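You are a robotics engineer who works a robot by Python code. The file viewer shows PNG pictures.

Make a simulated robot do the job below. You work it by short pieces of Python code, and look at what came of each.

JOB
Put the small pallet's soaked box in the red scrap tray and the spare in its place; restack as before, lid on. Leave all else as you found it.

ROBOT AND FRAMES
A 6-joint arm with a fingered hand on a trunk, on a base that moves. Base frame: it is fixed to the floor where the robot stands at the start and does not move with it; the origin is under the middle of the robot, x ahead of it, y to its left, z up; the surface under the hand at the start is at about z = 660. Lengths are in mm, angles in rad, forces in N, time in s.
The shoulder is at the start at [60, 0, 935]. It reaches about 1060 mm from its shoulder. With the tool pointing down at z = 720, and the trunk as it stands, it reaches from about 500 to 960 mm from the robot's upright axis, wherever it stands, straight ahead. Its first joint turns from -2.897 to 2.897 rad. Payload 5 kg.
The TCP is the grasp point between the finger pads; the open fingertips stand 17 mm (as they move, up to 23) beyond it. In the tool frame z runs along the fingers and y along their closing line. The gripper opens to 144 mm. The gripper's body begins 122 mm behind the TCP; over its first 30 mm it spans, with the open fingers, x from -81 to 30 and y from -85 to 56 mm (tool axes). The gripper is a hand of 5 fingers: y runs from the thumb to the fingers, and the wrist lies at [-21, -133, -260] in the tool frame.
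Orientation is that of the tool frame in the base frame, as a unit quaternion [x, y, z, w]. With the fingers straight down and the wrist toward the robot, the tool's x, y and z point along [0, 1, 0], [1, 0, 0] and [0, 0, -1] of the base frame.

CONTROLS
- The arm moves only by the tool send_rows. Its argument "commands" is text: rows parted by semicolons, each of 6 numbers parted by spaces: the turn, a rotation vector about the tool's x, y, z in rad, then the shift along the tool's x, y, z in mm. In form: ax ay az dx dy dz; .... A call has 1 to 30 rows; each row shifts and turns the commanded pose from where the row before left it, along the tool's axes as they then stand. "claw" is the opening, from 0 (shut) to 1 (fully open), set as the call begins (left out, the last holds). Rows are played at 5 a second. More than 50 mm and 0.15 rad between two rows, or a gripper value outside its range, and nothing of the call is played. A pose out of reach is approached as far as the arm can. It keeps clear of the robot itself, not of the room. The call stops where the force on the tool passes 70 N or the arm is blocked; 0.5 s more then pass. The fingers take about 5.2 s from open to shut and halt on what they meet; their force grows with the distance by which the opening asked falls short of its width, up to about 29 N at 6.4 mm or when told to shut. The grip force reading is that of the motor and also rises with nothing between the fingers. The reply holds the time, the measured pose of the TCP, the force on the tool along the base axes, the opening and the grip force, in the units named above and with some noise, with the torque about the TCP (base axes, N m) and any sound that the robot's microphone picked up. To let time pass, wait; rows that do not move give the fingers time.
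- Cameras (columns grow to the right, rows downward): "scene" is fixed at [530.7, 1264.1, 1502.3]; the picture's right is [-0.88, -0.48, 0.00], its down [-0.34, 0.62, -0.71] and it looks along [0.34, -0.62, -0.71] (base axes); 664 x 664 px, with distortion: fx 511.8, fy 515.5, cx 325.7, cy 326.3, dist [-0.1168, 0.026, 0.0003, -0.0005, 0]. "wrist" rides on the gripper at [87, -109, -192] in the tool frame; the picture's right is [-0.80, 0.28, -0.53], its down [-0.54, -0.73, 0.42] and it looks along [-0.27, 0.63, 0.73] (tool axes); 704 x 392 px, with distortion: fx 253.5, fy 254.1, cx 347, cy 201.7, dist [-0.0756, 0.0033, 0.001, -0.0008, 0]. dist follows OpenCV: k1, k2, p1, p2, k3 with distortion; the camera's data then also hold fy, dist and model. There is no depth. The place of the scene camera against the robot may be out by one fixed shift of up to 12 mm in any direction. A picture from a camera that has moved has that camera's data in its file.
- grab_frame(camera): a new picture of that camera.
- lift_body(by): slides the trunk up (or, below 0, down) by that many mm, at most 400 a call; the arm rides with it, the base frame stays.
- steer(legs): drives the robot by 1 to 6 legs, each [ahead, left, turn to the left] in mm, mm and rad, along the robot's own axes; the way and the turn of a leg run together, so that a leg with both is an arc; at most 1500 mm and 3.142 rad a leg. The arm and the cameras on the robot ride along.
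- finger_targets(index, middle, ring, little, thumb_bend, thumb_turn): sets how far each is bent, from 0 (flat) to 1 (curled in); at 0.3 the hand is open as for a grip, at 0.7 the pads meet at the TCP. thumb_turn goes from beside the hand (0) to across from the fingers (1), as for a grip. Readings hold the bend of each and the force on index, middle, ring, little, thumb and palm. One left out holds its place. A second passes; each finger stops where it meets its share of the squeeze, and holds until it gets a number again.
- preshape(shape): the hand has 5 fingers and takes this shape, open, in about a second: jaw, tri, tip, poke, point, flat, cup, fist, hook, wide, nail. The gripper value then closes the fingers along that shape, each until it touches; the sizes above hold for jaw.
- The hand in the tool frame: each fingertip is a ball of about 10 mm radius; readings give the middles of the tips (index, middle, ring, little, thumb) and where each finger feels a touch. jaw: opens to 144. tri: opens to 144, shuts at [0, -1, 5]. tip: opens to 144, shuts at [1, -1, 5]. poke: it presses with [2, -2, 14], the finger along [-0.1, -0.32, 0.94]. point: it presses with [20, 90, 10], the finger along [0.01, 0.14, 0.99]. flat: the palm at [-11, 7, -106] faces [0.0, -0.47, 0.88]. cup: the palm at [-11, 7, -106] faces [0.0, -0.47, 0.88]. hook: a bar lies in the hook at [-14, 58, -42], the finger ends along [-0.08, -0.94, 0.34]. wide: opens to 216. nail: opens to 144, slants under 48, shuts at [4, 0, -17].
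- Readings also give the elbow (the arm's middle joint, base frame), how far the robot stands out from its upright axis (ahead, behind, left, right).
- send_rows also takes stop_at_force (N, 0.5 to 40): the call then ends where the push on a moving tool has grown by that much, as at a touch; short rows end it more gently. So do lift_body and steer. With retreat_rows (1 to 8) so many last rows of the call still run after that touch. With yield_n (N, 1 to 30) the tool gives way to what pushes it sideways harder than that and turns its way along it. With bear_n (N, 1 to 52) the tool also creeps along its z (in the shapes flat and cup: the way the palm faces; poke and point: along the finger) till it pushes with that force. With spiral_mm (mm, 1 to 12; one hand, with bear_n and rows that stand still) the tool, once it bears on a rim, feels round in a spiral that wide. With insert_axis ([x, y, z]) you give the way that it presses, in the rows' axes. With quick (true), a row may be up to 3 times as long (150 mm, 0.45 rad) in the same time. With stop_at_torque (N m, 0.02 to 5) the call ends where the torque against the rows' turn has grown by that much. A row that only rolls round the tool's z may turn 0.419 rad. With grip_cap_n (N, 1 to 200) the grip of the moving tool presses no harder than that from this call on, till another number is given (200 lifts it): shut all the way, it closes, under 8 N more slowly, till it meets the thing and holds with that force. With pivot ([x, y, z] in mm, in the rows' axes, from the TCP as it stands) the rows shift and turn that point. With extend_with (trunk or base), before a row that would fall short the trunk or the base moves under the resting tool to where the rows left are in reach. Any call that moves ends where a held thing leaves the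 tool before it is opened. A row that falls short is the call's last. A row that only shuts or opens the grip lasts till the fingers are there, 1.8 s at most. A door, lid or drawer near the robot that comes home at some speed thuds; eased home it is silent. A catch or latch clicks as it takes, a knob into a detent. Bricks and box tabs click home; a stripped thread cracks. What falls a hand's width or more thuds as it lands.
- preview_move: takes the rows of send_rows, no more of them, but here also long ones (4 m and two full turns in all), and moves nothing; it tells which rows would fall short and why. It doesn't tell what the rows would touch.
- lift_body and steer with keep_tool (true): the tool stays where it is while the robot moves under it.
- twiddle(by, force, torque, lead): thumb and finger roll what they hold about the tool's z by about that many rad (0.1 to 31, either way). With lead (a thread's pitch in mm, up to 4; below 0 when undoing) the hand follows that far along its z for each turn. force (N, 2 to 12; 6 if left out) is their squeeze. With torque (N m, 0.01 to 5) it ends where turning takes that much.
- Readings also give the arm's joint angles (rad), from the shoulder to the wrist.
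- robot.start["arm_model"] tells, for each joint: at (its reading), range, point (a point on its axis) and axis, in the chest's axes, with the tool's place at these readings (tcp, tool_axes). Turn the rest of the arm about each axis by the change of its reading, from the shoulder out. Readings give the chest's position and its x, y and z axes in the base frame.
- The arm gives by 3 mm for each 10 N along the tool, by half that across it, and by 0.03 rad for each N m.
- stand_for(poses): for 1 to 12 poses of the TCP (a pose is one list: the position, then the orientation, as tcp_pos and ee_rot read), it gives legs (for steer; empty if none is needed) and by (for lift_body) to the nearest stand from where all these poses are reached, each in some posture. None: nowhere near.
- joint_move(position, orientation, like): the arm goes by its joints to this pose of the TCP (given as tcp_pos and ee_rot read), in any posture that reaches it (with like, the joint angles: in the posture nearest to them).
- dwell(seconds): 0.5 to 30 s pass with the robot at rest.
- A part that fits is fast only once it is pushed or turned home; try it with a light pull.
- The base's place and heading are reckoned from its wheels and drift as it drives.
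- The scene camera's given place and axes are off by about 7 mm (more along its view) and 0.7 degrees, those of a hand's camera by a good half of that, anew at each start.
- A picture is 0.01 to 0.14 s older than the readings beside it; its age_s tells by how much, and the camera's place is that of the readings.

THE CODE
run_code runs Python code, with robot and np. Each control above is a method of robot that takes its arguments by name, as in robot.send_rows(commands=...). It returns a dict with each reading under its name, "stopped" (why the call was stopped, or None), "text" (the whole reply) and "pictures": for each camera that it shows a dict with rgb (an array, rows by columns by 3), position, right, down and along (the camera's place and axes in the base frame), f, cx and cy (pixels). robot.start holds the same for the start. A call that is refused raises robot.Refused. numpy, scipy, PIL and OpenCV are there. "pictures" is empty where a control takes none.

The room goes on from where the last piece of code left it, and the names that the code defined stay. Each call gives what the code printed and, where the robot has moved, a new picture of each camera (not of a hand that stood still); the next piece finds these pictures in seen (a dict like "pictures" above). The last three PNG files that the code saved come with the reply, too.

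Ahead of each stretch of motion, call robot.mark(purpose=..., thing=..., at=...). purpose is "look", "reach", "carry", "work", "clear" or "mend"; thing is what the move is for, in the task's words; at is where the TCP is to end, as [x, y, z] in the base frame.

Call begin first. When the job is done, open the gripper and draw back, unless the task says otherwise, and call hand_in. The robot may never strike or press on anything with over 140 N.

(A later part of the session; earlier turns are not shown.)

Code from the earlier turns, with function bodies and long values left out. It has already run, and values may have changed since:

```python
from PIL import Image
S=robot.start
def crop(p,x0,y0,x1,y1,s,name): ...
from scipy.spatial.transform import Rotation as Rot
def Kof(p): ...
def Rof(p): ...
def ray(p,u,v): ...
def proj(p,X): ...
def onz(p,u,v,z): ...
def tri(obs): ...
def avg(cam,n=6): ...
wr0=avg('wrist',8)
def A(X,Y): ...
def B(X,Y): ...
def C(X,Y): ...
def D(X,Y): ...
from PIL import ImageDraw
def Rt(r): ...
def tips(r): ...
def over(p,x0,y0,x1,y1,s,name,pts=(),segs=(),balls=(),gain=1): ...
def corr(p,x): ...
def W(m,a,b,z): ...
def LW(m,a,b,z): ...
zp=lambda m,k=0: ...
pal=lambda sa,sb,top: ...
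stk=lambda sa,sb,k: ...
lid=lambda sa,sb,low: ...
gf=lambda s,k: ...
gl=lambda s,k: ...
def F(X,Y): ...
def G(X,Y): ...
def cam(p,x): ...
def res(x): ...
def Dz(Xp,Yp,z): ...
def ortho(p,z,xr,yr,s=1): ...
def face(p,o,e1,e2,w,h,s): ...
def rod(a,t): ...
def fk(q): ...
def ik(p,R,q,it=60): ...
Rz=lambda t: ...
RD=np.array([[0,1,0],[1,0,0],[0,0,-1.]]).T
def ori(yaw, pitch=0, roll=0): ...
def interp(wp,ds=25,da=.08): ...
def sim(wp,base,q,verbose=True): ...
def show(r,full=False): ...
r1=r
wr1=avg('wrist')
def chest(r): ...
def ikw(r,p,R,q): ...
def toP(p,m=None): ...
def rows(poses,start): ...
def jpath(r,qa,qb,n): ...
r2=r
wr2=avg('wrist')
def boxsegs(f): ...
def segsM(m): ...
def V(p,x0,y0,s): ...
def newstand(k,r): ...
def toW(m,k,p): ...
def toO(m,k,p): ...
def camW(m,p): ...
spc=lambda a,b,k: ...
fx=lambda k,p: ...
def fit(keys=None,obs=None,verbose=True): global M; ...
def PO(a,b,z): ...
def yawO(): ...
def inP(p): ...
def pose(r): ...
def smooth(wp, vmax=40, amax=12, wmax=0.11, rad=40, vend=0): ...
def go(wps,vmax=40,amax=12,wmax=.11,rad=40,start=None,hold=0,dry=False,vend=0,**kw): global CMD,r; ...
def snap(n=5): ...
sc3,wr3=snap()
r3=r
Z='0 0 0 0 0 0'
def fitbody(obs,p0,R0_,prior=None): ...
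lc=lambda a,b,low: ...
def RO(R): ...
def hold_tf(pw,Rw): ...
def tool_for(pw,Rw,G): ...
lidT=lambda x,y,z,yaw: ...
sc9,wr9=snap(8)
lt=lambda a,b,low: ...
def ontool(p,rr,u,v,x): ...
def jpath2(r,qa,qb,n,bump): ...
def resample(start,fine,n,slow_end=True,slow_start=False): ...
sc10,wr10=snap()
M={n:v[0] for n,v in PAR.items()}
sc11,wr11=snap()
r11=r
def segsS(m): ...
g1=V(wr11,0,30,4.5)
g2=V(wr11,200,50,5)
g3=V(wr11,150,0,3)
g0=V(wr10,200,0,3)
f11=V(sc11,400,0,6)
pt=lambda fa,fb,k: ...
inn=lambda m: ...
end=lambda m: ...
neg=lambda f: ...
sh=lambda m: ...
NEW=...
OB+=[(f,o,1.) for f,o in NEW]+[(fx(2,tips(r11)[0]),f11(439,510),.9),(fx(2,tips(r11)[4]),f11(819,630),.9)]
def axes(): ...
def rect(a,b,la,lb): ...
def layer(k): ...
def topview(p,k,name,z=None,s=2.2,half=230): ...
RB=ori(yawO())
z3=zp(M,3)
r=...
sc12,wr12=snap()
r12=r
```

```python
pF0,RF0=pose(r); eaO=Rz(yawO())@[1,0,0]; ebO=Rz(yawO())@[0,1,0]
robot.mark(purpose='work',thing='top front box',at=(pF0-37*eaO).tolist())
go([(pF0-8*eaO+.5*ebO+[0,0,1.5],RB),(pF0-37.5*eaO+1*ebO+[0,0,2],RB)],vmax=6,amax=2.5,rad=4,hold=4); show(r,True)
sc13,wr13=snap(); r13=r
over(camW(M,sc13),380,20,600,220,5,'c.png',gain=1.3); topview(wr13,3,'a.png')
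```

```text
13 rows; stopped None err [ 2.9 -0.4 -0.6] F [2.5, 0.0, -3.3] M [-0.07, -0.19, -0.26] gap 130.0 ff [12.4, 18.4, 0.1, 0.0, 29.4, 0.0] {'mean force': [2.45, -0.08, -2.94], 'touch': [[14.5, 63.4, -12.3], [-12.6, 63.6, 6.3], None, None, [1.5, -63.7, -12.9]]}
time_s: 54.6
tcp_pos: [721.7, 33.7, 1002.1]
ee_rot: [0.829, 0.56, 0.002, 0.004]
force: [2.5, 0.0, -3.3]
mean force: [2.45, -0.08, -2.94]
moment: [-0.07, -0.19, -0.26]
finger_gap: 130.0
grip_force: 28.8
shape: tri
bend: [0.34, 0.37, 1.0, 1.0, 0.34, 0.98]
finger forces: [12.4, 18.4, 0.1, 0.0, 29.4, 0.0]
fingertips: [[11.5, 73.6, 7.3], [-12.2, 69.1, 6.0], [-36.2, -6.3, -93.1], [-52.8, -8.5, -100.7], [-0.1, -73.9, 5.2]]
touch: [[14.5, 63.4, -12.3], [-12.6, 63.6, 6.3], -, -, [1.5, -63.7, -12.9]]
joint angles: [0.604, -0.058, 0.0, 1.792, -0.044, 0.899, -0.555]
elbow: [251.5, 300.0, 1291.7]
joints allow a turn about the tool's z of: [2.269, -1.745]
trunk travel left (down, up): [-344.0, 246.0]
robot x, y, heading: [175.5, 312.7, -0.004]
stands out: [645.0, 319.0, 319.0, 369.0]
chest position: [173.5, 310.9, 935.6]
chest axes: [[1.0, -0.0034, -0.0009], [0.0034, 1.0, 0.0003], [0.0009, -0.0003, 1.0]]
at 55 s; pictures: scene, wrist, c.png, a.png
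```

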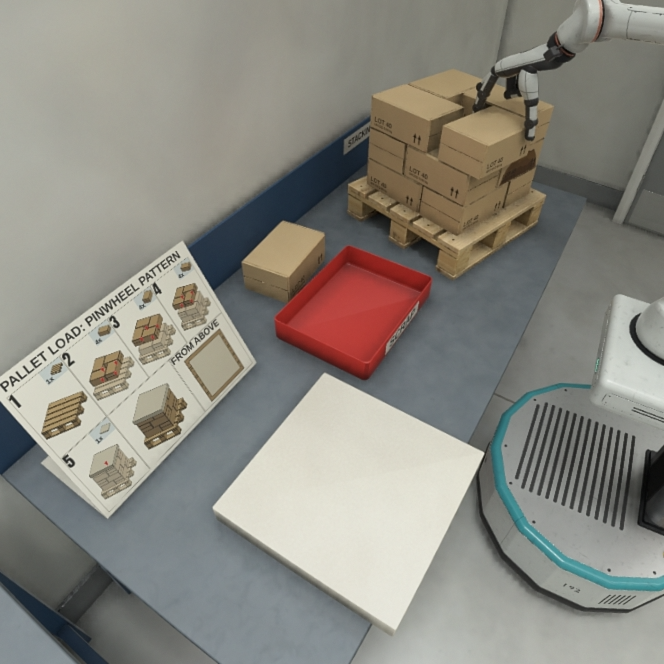

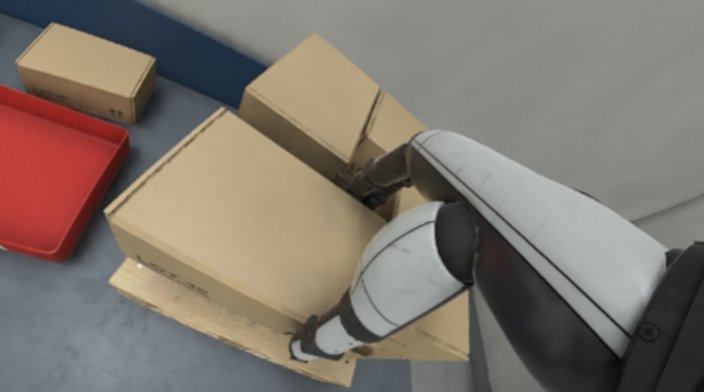

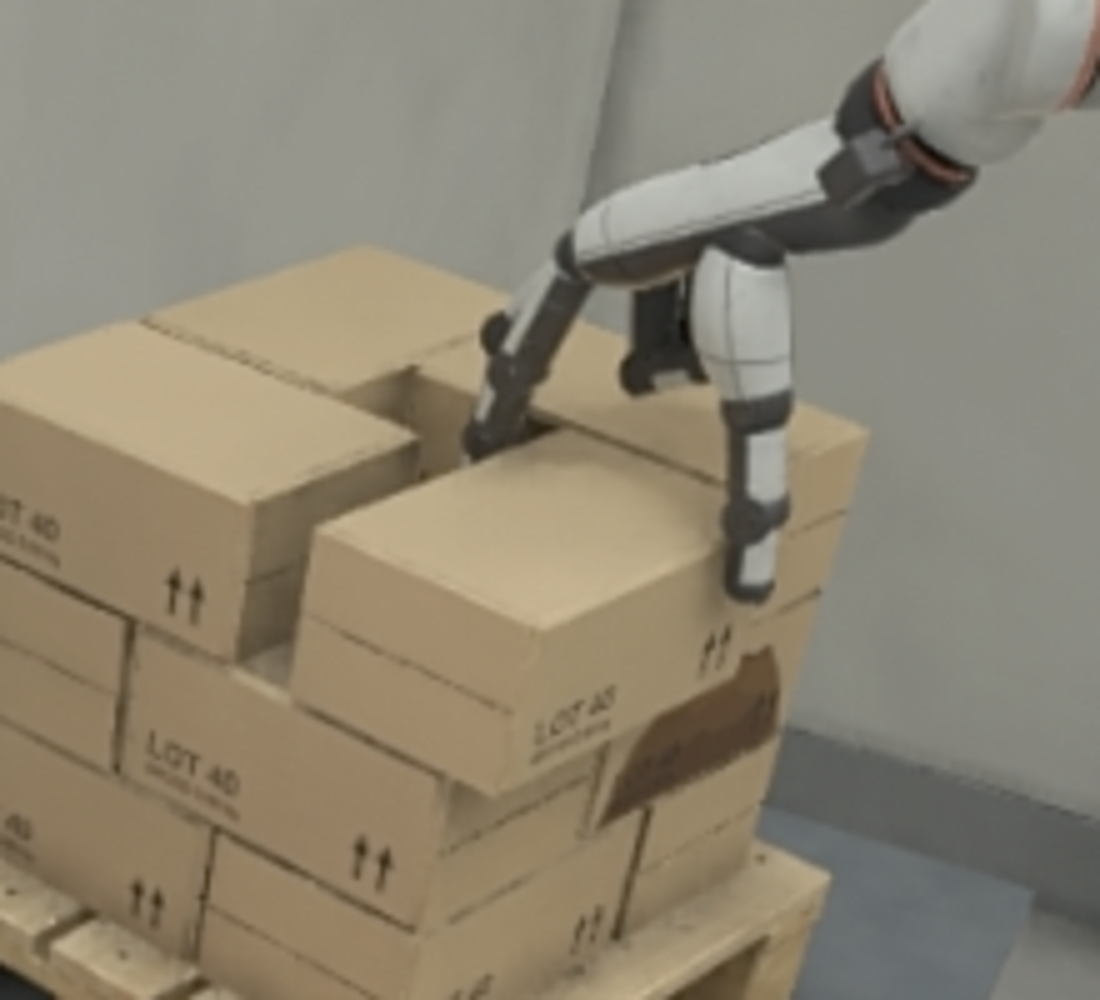

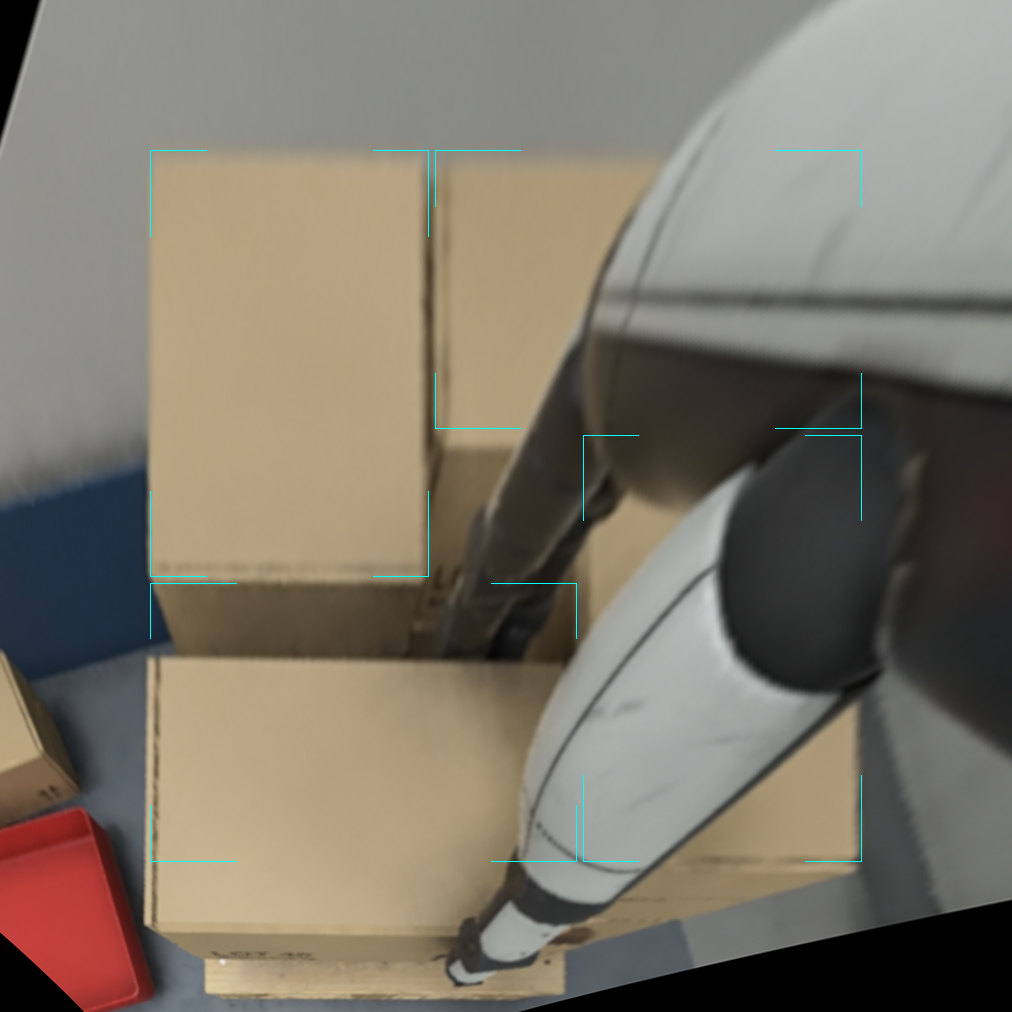

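```python
def rel(ds,R=None,**kw):
    # steps in pallet axes from the commanded pose
    p,R_=CMD; E_=Rz(yawO()); return go([(p+E_@np.array(d,float),R_ if R is None else R) for d in ds],start=CMD,**kw)
def claw(v,n=2,**kw):
    global r
    r=robot.send_rows(commands=';'.join([Z]*n),claw=v,**kw)
    print('claw',v,'tcp',inP(r['tcp_pos']),'gap',r['finger_gap'],'grip',r['grip_force'],'ff',r['finger forces'],'meanF',r.get('mean force'),'M',r['moment'],'touch',r.get('touch'),r['stopped']); return r
rel([(-5,0,-1)],vmax=3,amax=2)
claw(1.0,1)
rel([(3,3,5),(3,52,5),(3,57,0)],vmax=5,amax=3,rad=3,stop_at_force=3)
print(inP(r['tcp_pos']))
sc14,wr14=snap(); topview(wr14,3,'b.png')
if r['stopped'] is None:
    robot.mark(purpose='reach',thing='top front box',at=r['tcp_pos'])
    claw(0,3)
sc15,wr15=snap(); r15=r
over(camW(M,sc15),380,20,600,220,5,'c.png',gain=1.3); topview(wr15,3,'a.png')
```

```text
3 rows; stopped None err [ 3.2 -0.   0.7] F [2.3, -1.6, 0.9] M [-0.05, -0.22, -0.27] gap 130.3 ff [12.3, 19.4, 0.0, 0.0, 28.5, 0.0] {'touch': [[12.9, 63.2, -11.7], [-11.6, 63.4, 5.4], None, None, [-0.3, -63.2, -13.0]]}
claw 1.0 tcp [-134.2    9.4 1002.6] gap 136.0 grip 0.1 ff [0.0, 0.0, 0.0, 0.0, 0.0, 0.1] meanF [1.39, -0.86, -0.28] M [-0.01, 0.01, 0.03] touch None None
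14 rows; stopped None err [ 2.1 -0.6  1. ] F [-0.2, -1.0, 0.4] M [-0.08, -0.14, -0.04] gap 135.7 ff [0.0, 1.3, 0.0, 0.0, 0.0, 0.0] {'touch': [None, [-11.3, 102.1, -12.3], None, None, None]}
[-131.1   64.6 1002.7]
claw 0 tcp [-131.7   65.2 1001.5] gap 120.8 grip 29.0 ff [16.3, 12.1, 0.0, 0.0, 31.4, 0.0] meanF [-1.82, 0.89, -0.22] M [-0.07, -0.16, -0.07] touch [[11.9, 61.9, 5.1], [-12.1, 62.4, 5.9], None, None, [0.4, -64.9, -9.1]] None
at 64 s; pictures: scene, wrist, b.png, c.png, a.png
```

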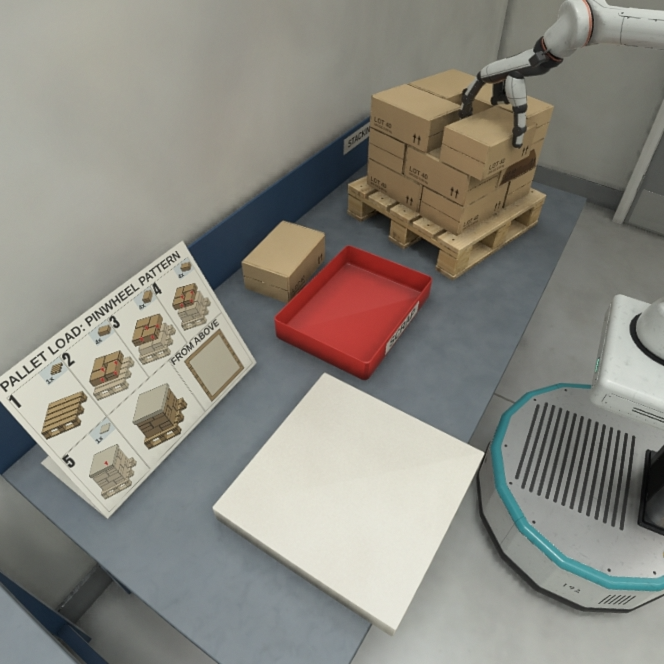

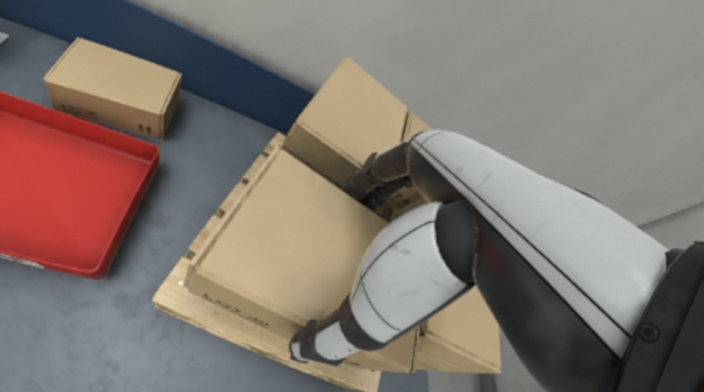

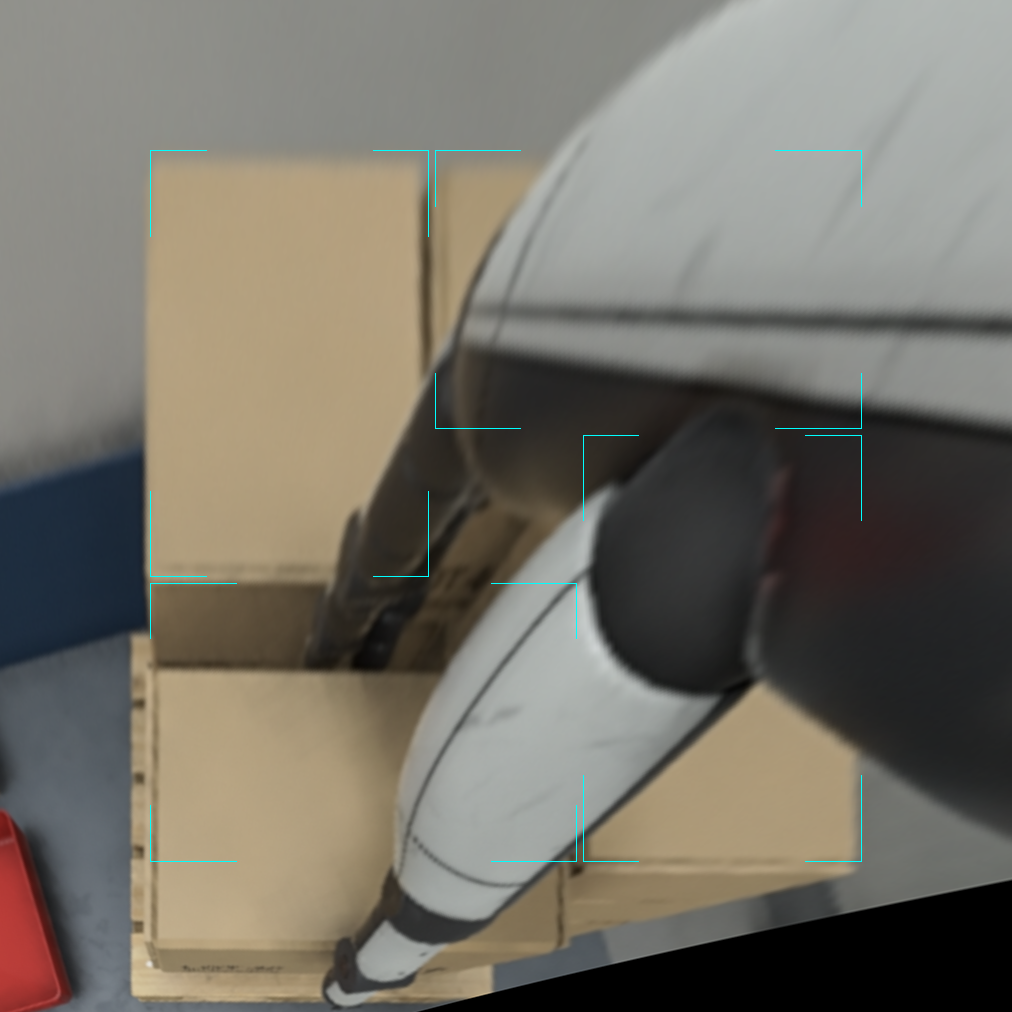

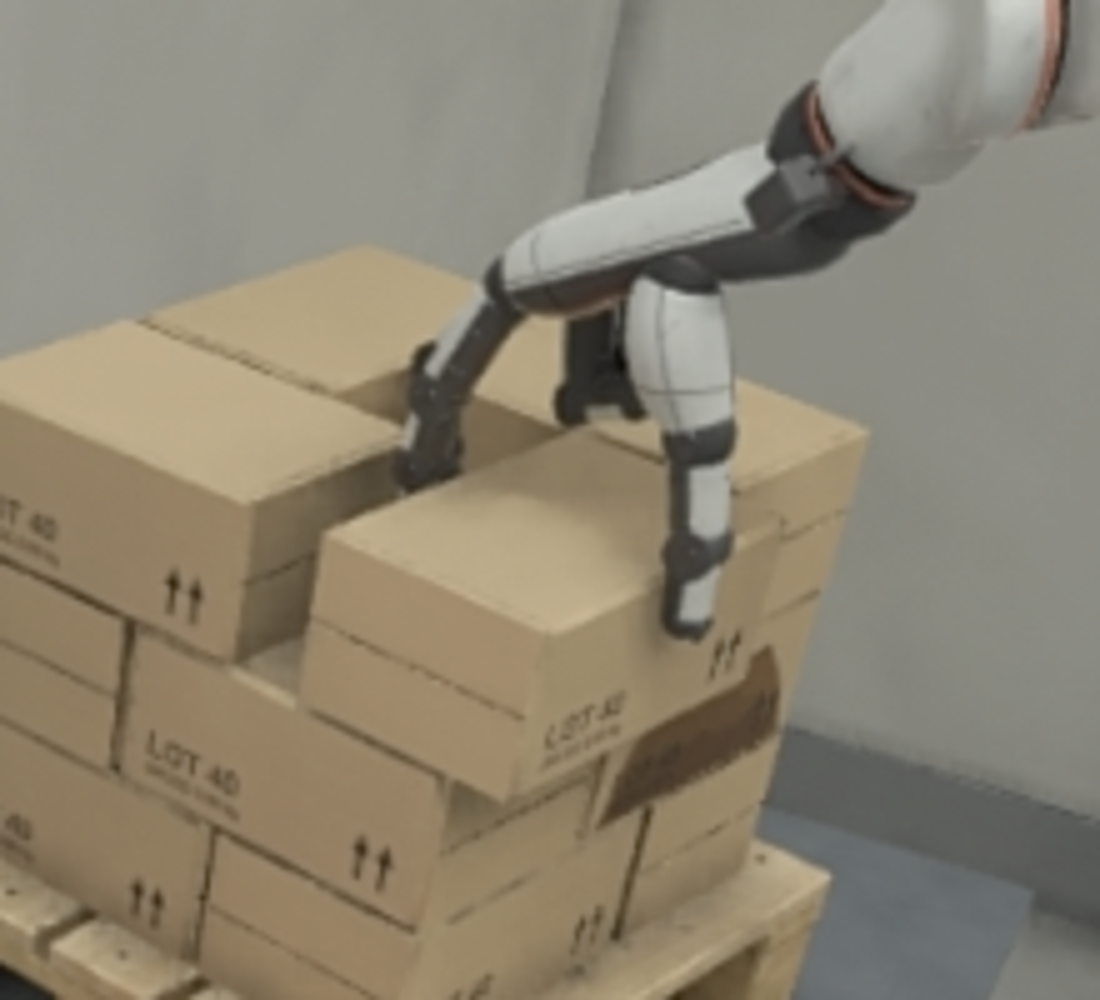

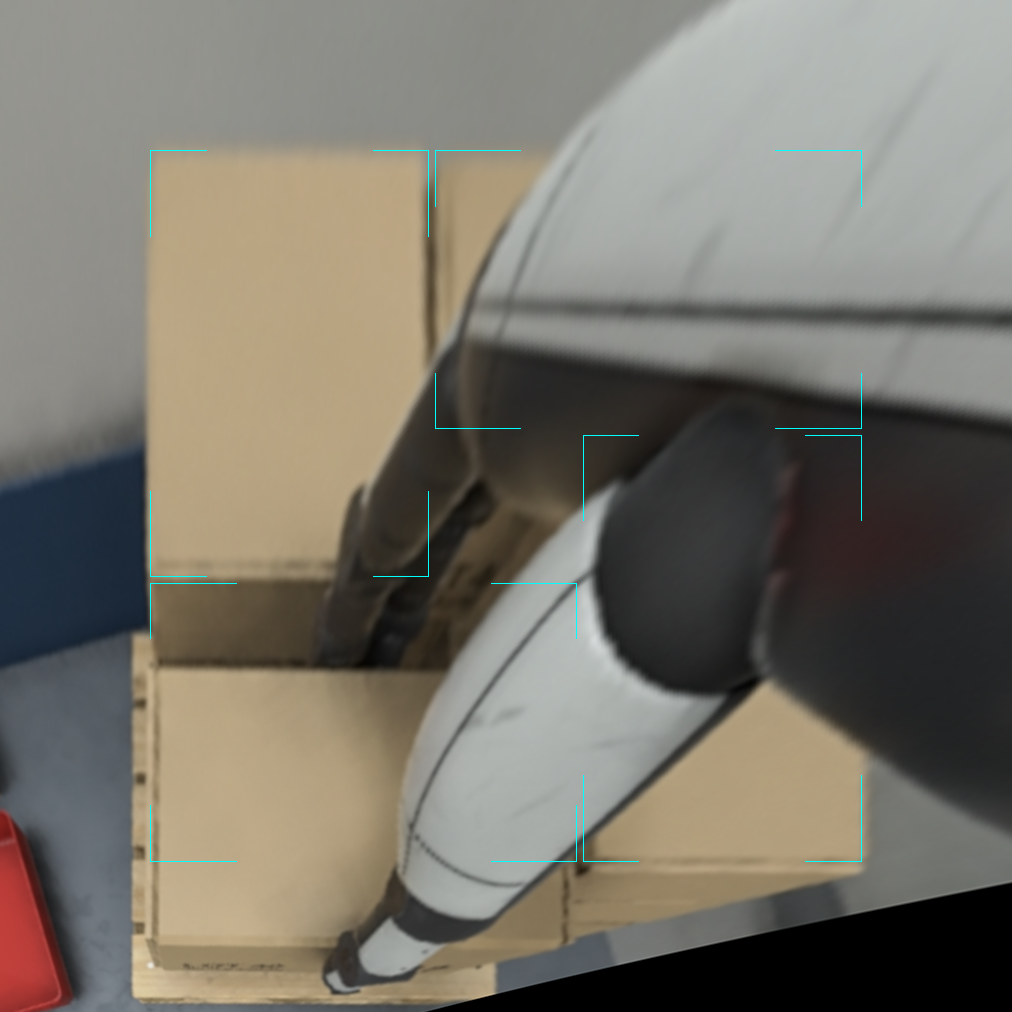

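```python
rF=r; print(r['fingertips'])
robot.mark(purpose='carry',thing='top front box',at=[628,565,732])
CMD=pose(r)
rel([(0,1,6),(0,5,18)],vmax=5,amax=2,rad=3,hold=3); show(r,True)
sc16,wr16=snap(); r16=r
over(camW(M,sc16),380,20,600,220,5,'c.png',gain=1.3); crop(wr16,100,40,540,392,3,'a.png')
RT=ori(-.066-M['dt2'])
go([(PO(-190,150,1030),RB),([628,480,960],RT),([628,565,860],RT),([628,565,728],RT)],dry=True)
```

```text
[[11.0, 68.6, 5.1], [-12.3, 69.2, 7.0], [-35.0, -7.2, -91.0], [-52.7, -9.4, -99.1], [0.2, -74.3, 3.3]]
9 rows; stopped None err [ 0.7 -0.9  1. ] F [-0.2, 1.2, -9.3] M [0.03, -0.07, 0.0] gap 120.9 ff [15.6, 12.1, 0.0, 0.0, 27.1, 0.0] {'mean force': [0.03, -0.17, -9.31], 'touch': [[13.2, 61.3, 5.3], [-12.3, 61.6, 5.0], None, None, [0.7, -65.8, -0.5]]}
time_s: 66.7
tcp_pos: [742.1, 91.9, 1020.5]
ee_rot: [0.828, 0.561, 0.001, -0.001]
force: [-0.2, 1.2, -9.3]
mean force: [0.03, -0.17, -9.31]
moment: [0.03, -0.07, 0.0]
finger_gap: 120.9
grip_force: 28.8
shape: tri
bend: [0.38, 0.37, 1.0, 1.0, 0.35, 0.98]
finger forces: [15.6, 12.1, 0.0, 0.0, 27.1, 0.0]
fingertips: [[12.4, 67.4, 5.2], [-12.3, 69.2, 7.0], [-35.2, -5.3, -93.2], [-51.9, -8.2, -100.1], [0.2, -74.3, 3.3]]
touch: [[13.2, 61.3, 5.3], [-12.3, 61.6, 5.0], -, -, [0.7, -65.8, -0.5]]
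joint angles: [0.463, -0.089, 0.0, 1.777, -0.175, 0.942, -0.37]
elbow: [238.1, 307.7, 1289.5]
joints allow a turn about the tool's z of: [2.094, -1.92]
trunk travel left (down, up): [-344.0, 246.0]
robot x, y, heading: [175.5, 312.7, -0.004]
stands out: [666.0, 319.0, 319.0, 319.0]
chest position: [173.6, 311.0, 935.6]
chest axes: [[1.0, -0.0034, -0.001], [0.0034, 1.0, 0.0002], [0.001, -0.0002, 1.0]]
20 every row is in reach
fingertips at the last pose, as now bent (base frame): [[696.0, 572.0, 722.0], [695.0, 547.0, 721.0], [618.0, 529.0, 820.0], [615.0, 514.0, 827.0], [554.0, 571.0, 723.0]]
at 67 s; pictures: scene, wrist, c.png, a.png
```

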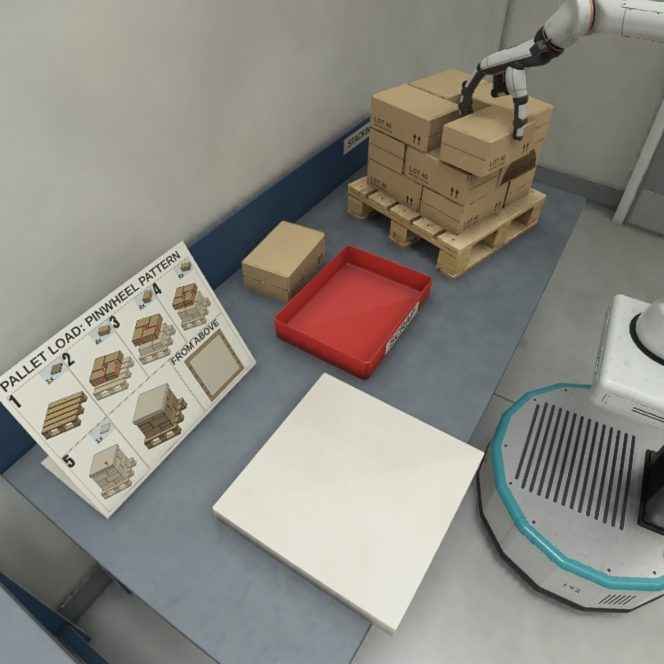

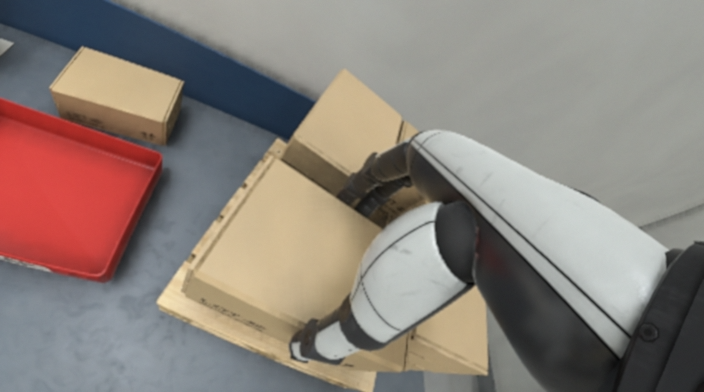

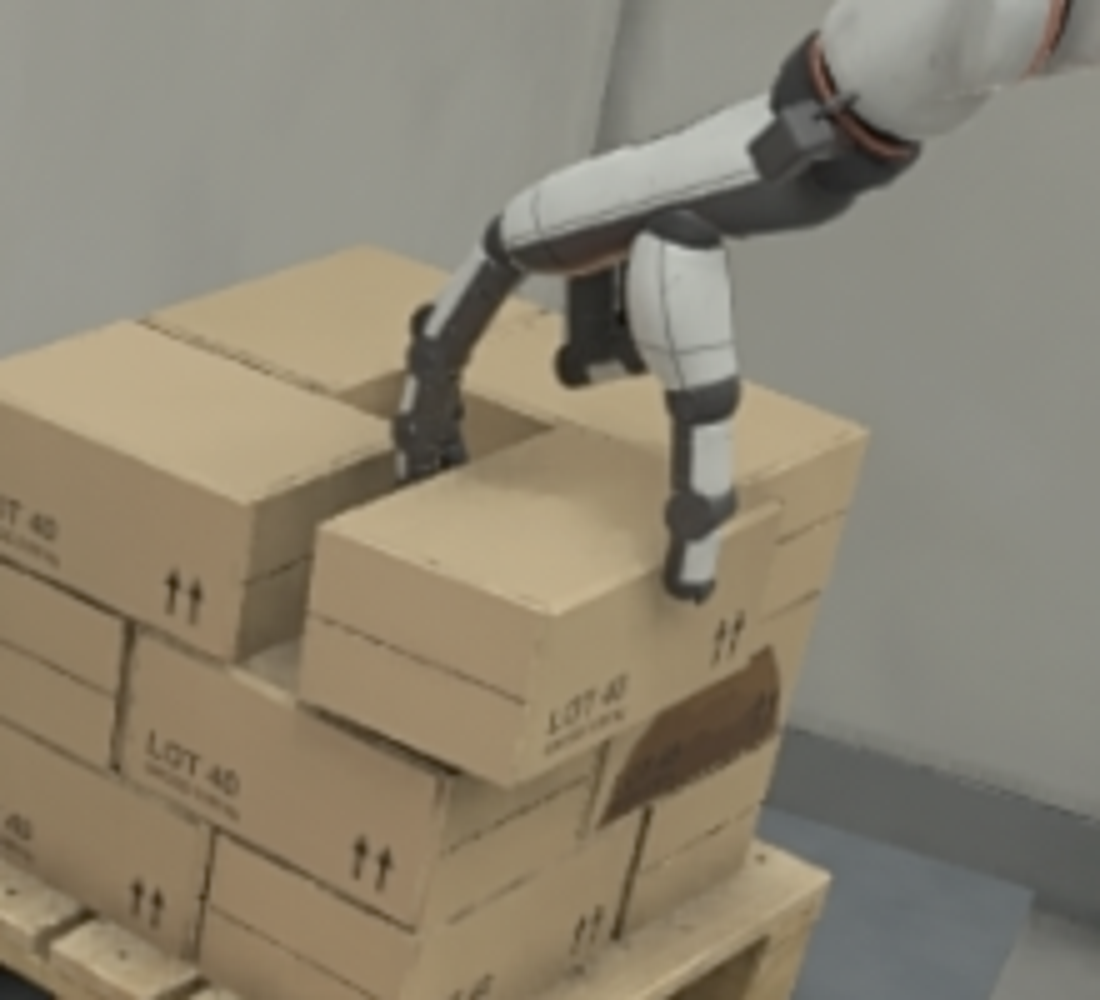

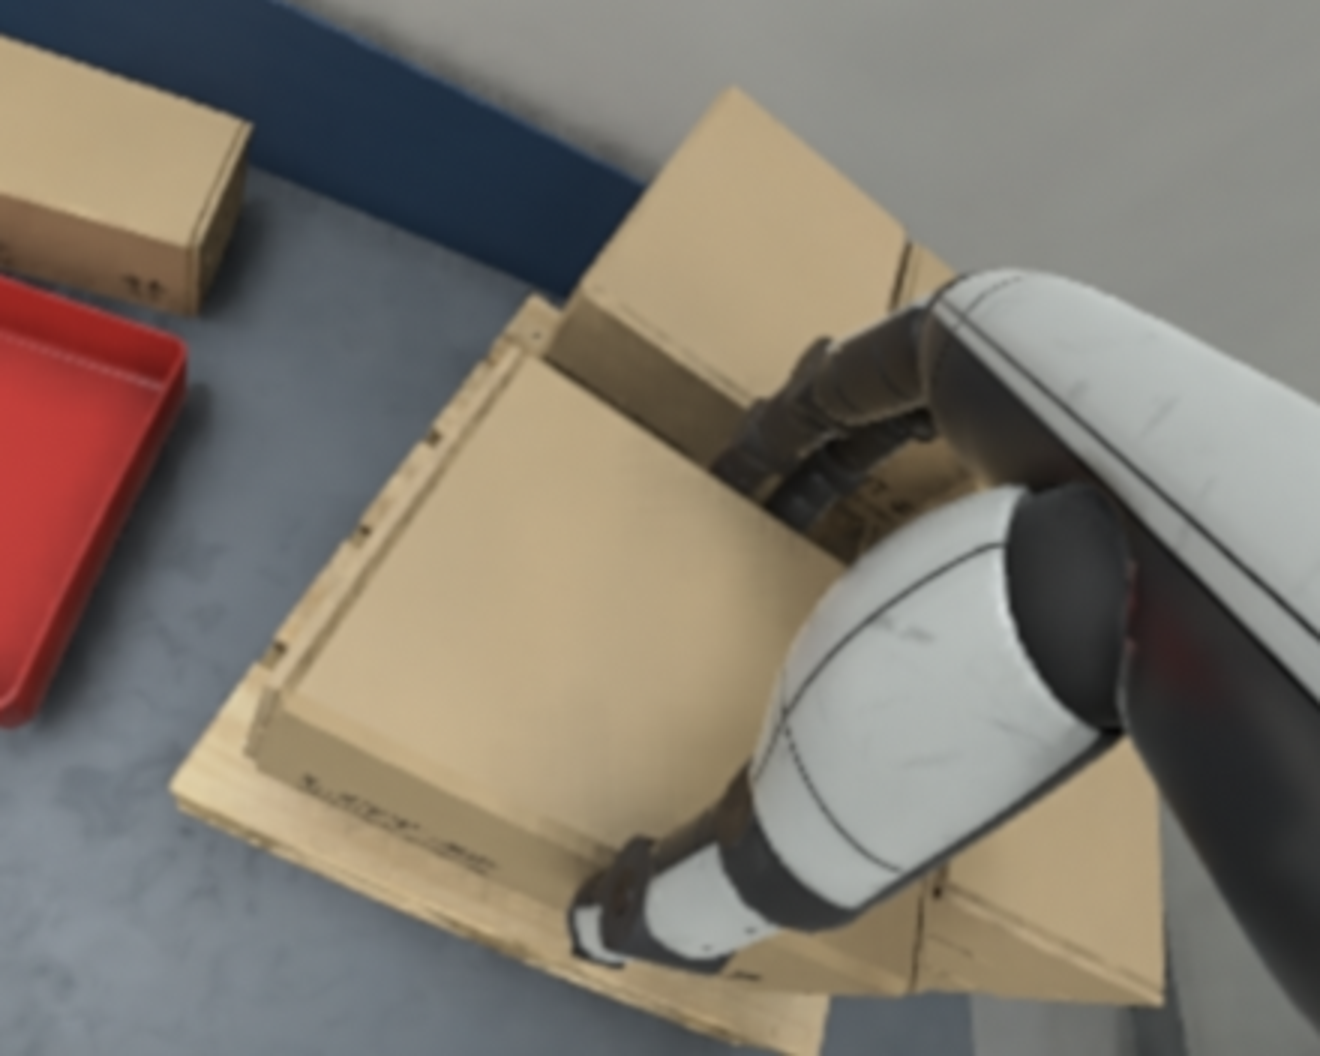

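```python
bc=lambda a,b,k:[a*M['BW']/2,b*M['BL']/2,(k-1)*M['H']]
k15=V(sc15,380,20,5); k16=V(sc16,380,20,5); j16=V(wr16,100,40,3)
fitbody([(bc(1,1,1),k15(325,530)),(bc(-1,1,1),k15(545,637)),(bc(-1,1,0),k15(505,800)),(bc(1,1,0),k15(298,705)),(bc(-1,-1,1),k15(783,517))],W(M,-135,65,z3),Rz(M['th']))
pb_,Rb_=fitbody([(bc(1,1,1),k16(320,522)),(bc(-1,1,1),k16(548,618)),(bc(-1,1,0),k16(508,788)),(bc(1,1,0),k16(298,700)),(bc(-1,-1,1),k16(783,500)),(bc(1,1,1),j16(512,343)),(bc(-1,1,1),j16(268,690)),(bc(-1,1,0),j16(250,757)),(bc(-1,-1,0),j16(915,990))],W(M,-135,65,z3),Rz(M['th']))
G=hold_tf(pb_,Rb_); print(G[0],G[0]+G[1]@bc(1,0,1),G[0]+G[1]@bc(-1,0,1))
x=robot.grab_frame(camera='wrist'); print(x['text'])
d=np.abs(x['pictures']['wrist']['rgb'].astype(int)-wr16['rgb']).sum(2); Image.fromarray(np.clip(d*4,0,255).astype(np.uint8)).save('b.png')
crop(wr15,100,40,540,392,3,'a.png')
```

```text
pos [745.9  66.5 998.7] ypr deg [-20.9  -0.2  -0.7] res [-0.4  0.9 -0.1 -0.6  0.5  0.7  0.  -1.2  0.   0.2]
pos [ 746.   106.7 1040.6] ypr deg [-19.4   2.7 -11.8] res [ -2.6   0.9  -0.9  -0.9   5.3  -2.    2.6  -2.8   2.3 -17.3  -1.1  -3.4  -2.8  -2.2  14.4   8.3 -19.4  -0.2]
[  6.5   0.7 -20.1] [  8.1  63.8 -17.2] [  4.9 -62.3 -23. ]
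taken
at 67 s; pictures: b.png, a.png
```

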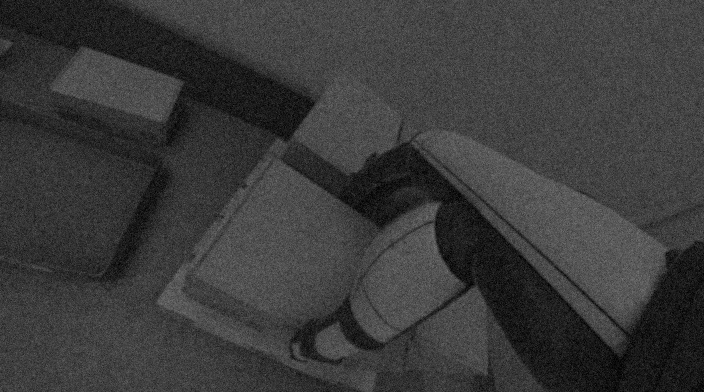

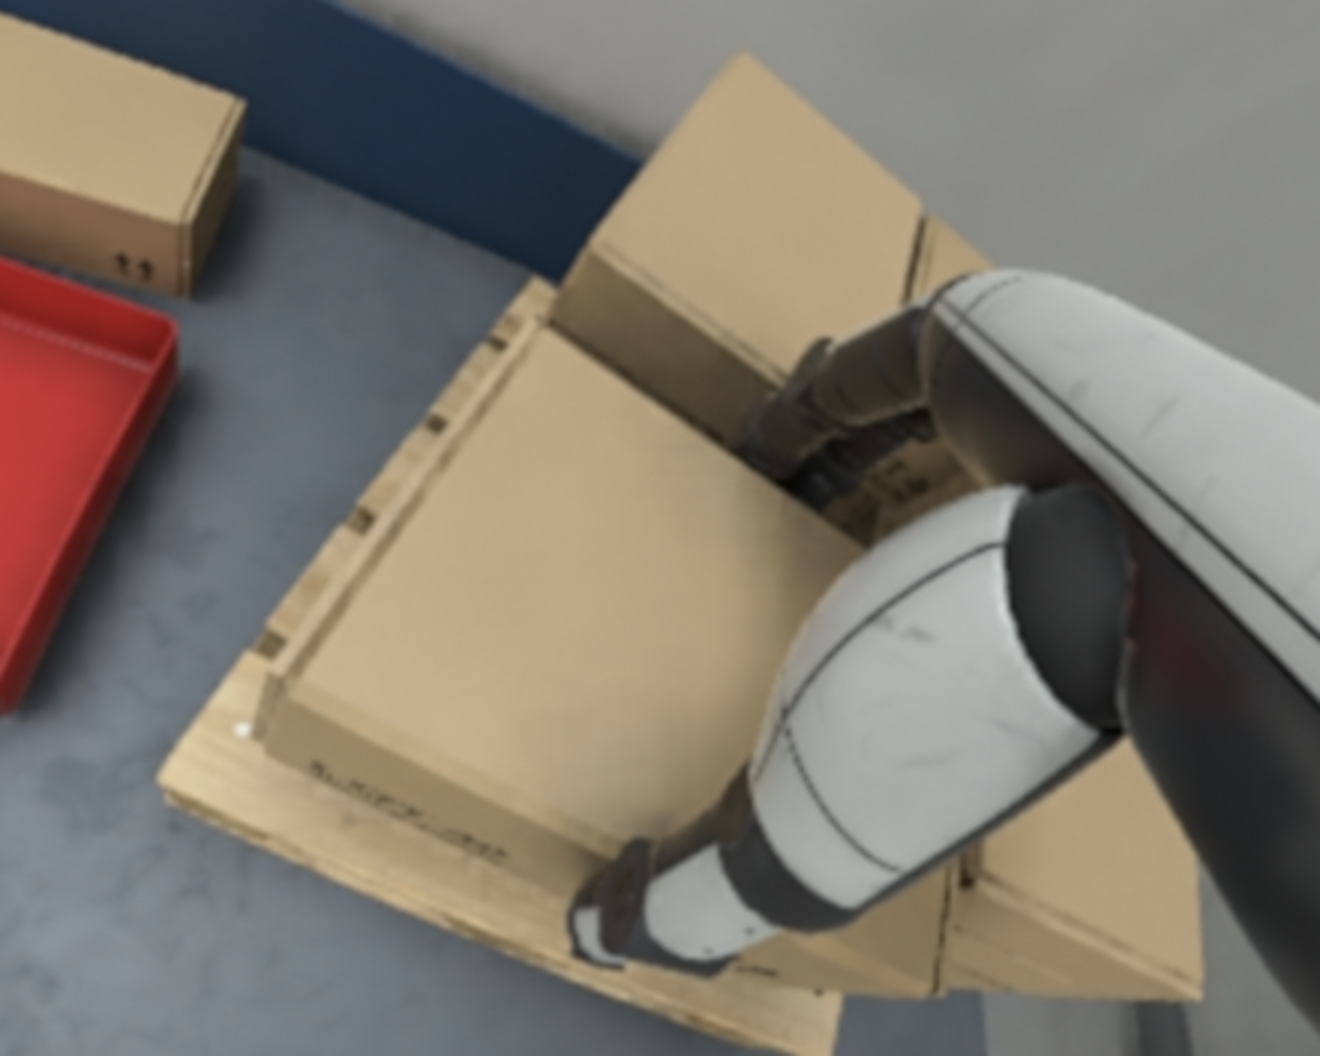

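```python
def camT(p,rr):
    c=corr(p,np.array([M['w%d'%i] for i in range(6)])); P_,R_=pose(rr); q=dict(c)
    q['position']=R_.T@(c['position']-P_)
    for n in('right','down','along'): q[n]=R_.T@c[n]
    return q
cs=[camT(a,b) for a,b in[(wr0,S),(wr1,r1),(wr2,r2),(wr3,r3),(wr11,r11),(wr12,r12),(wr15,r15),(wr16,r16)]]
print(np.array([c['position'] for c in cs]))
CT=dict(cs[0])
for n in('position','right','down','along'): CT[n]=np.mean([c[n] for c in cs],0)
def onT(o,ax,val):
    d=ray(CT,o[1],o[2]); return CT['position']+d*(val-CT['position'][ax])/d[ax]
j15=V(wr15,100,40,3)
print('before back',onT(j15(548,322),1,60),onT(j15(860,545),1,60),'front',onT(j15(272,672),1,-65.5),onT(j15(943,995),1,-65.5))
print('after back',onT(j16(530,352),1,60),onT(j16(843,565),1,60),'front',onT(j16(268,690),1,-65.5),onT(j16(915,990),1,-65.5))
```

```text
[[  82.8 -103.7 -191.9]
 [  81.7 -104.8 -189.8]
 [  82.3 -102.4 -191.9]
 [  83.2 -104.3 -192.2]
 [  83.3 -105.3 -191.1]
 [  83.7 -102.8 -191.3]
 [  82.9 -105.5 -192.3]
 [  83.5 -105.  -191.8]]
before back [ 93.8  60.  -12.9] [-34.9  60.  -10.1] front [ 97.1 -65.5 -19.7] [-87.7 -65.5 -20.1]
after back [93.8 60.   3.7] [-38.9  60.    4.2] front [ 97.  -65.5  -3.6] [-84.7 -65.5 -12.5]
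at 67 s; pictures: none, as the robot has not moved
```

```python
rel([(0,0,-2)],vmax=2,amax=2,hold=3); print(r['time_s'],r['tcp_pos'],r['fingertips'])
sc17,wr17=snap(); r17=r
def nd(a,b,name):
    a=a['rgb'].astype(float);b=b['rgb'].astype(float); d=np.abs(a*b.mean()/a.mean()-b).sum(2); Image.fromarray(np.clip(d*4,0,255).astype(np.uint8)).resize((1408,784)).save(name)
nd(wr17,wr16,'b.png'); crop(wr17,100,40,540,392,3,'a.png'); over(camW(M,sc17),380,20,600,220,5,'c.png',gain=1.3)
```

```text
5 rows; stopped None err [0.4 0.1 1.6] F [-0.1, -0.1, -10.5] M [-0.03, 0.0, -0.02] gap 120.8 ff [15.8, 11.8, 0.0, 0.0, 27.1, 0.0] {'mean force': [0.06, 0.14, -9.51], 'touch': [[12.5, 60.9, 3.1], [-12.5, 61.5, 4.3], None, None, [1.2, -64.8, 0.1]]}
67.8 [741.8, 92.9, 1019.1] [[12.4, 67.4, 5.2], [-12.3, 69.2, 7.0], [-35.2, -5.3, -93.2], [-51.9, -8.2, -100.1], [0.2, -74.3, 3.3]]
at 68 s; pictures: scene, wrist, b.png, a.png, c.png
```

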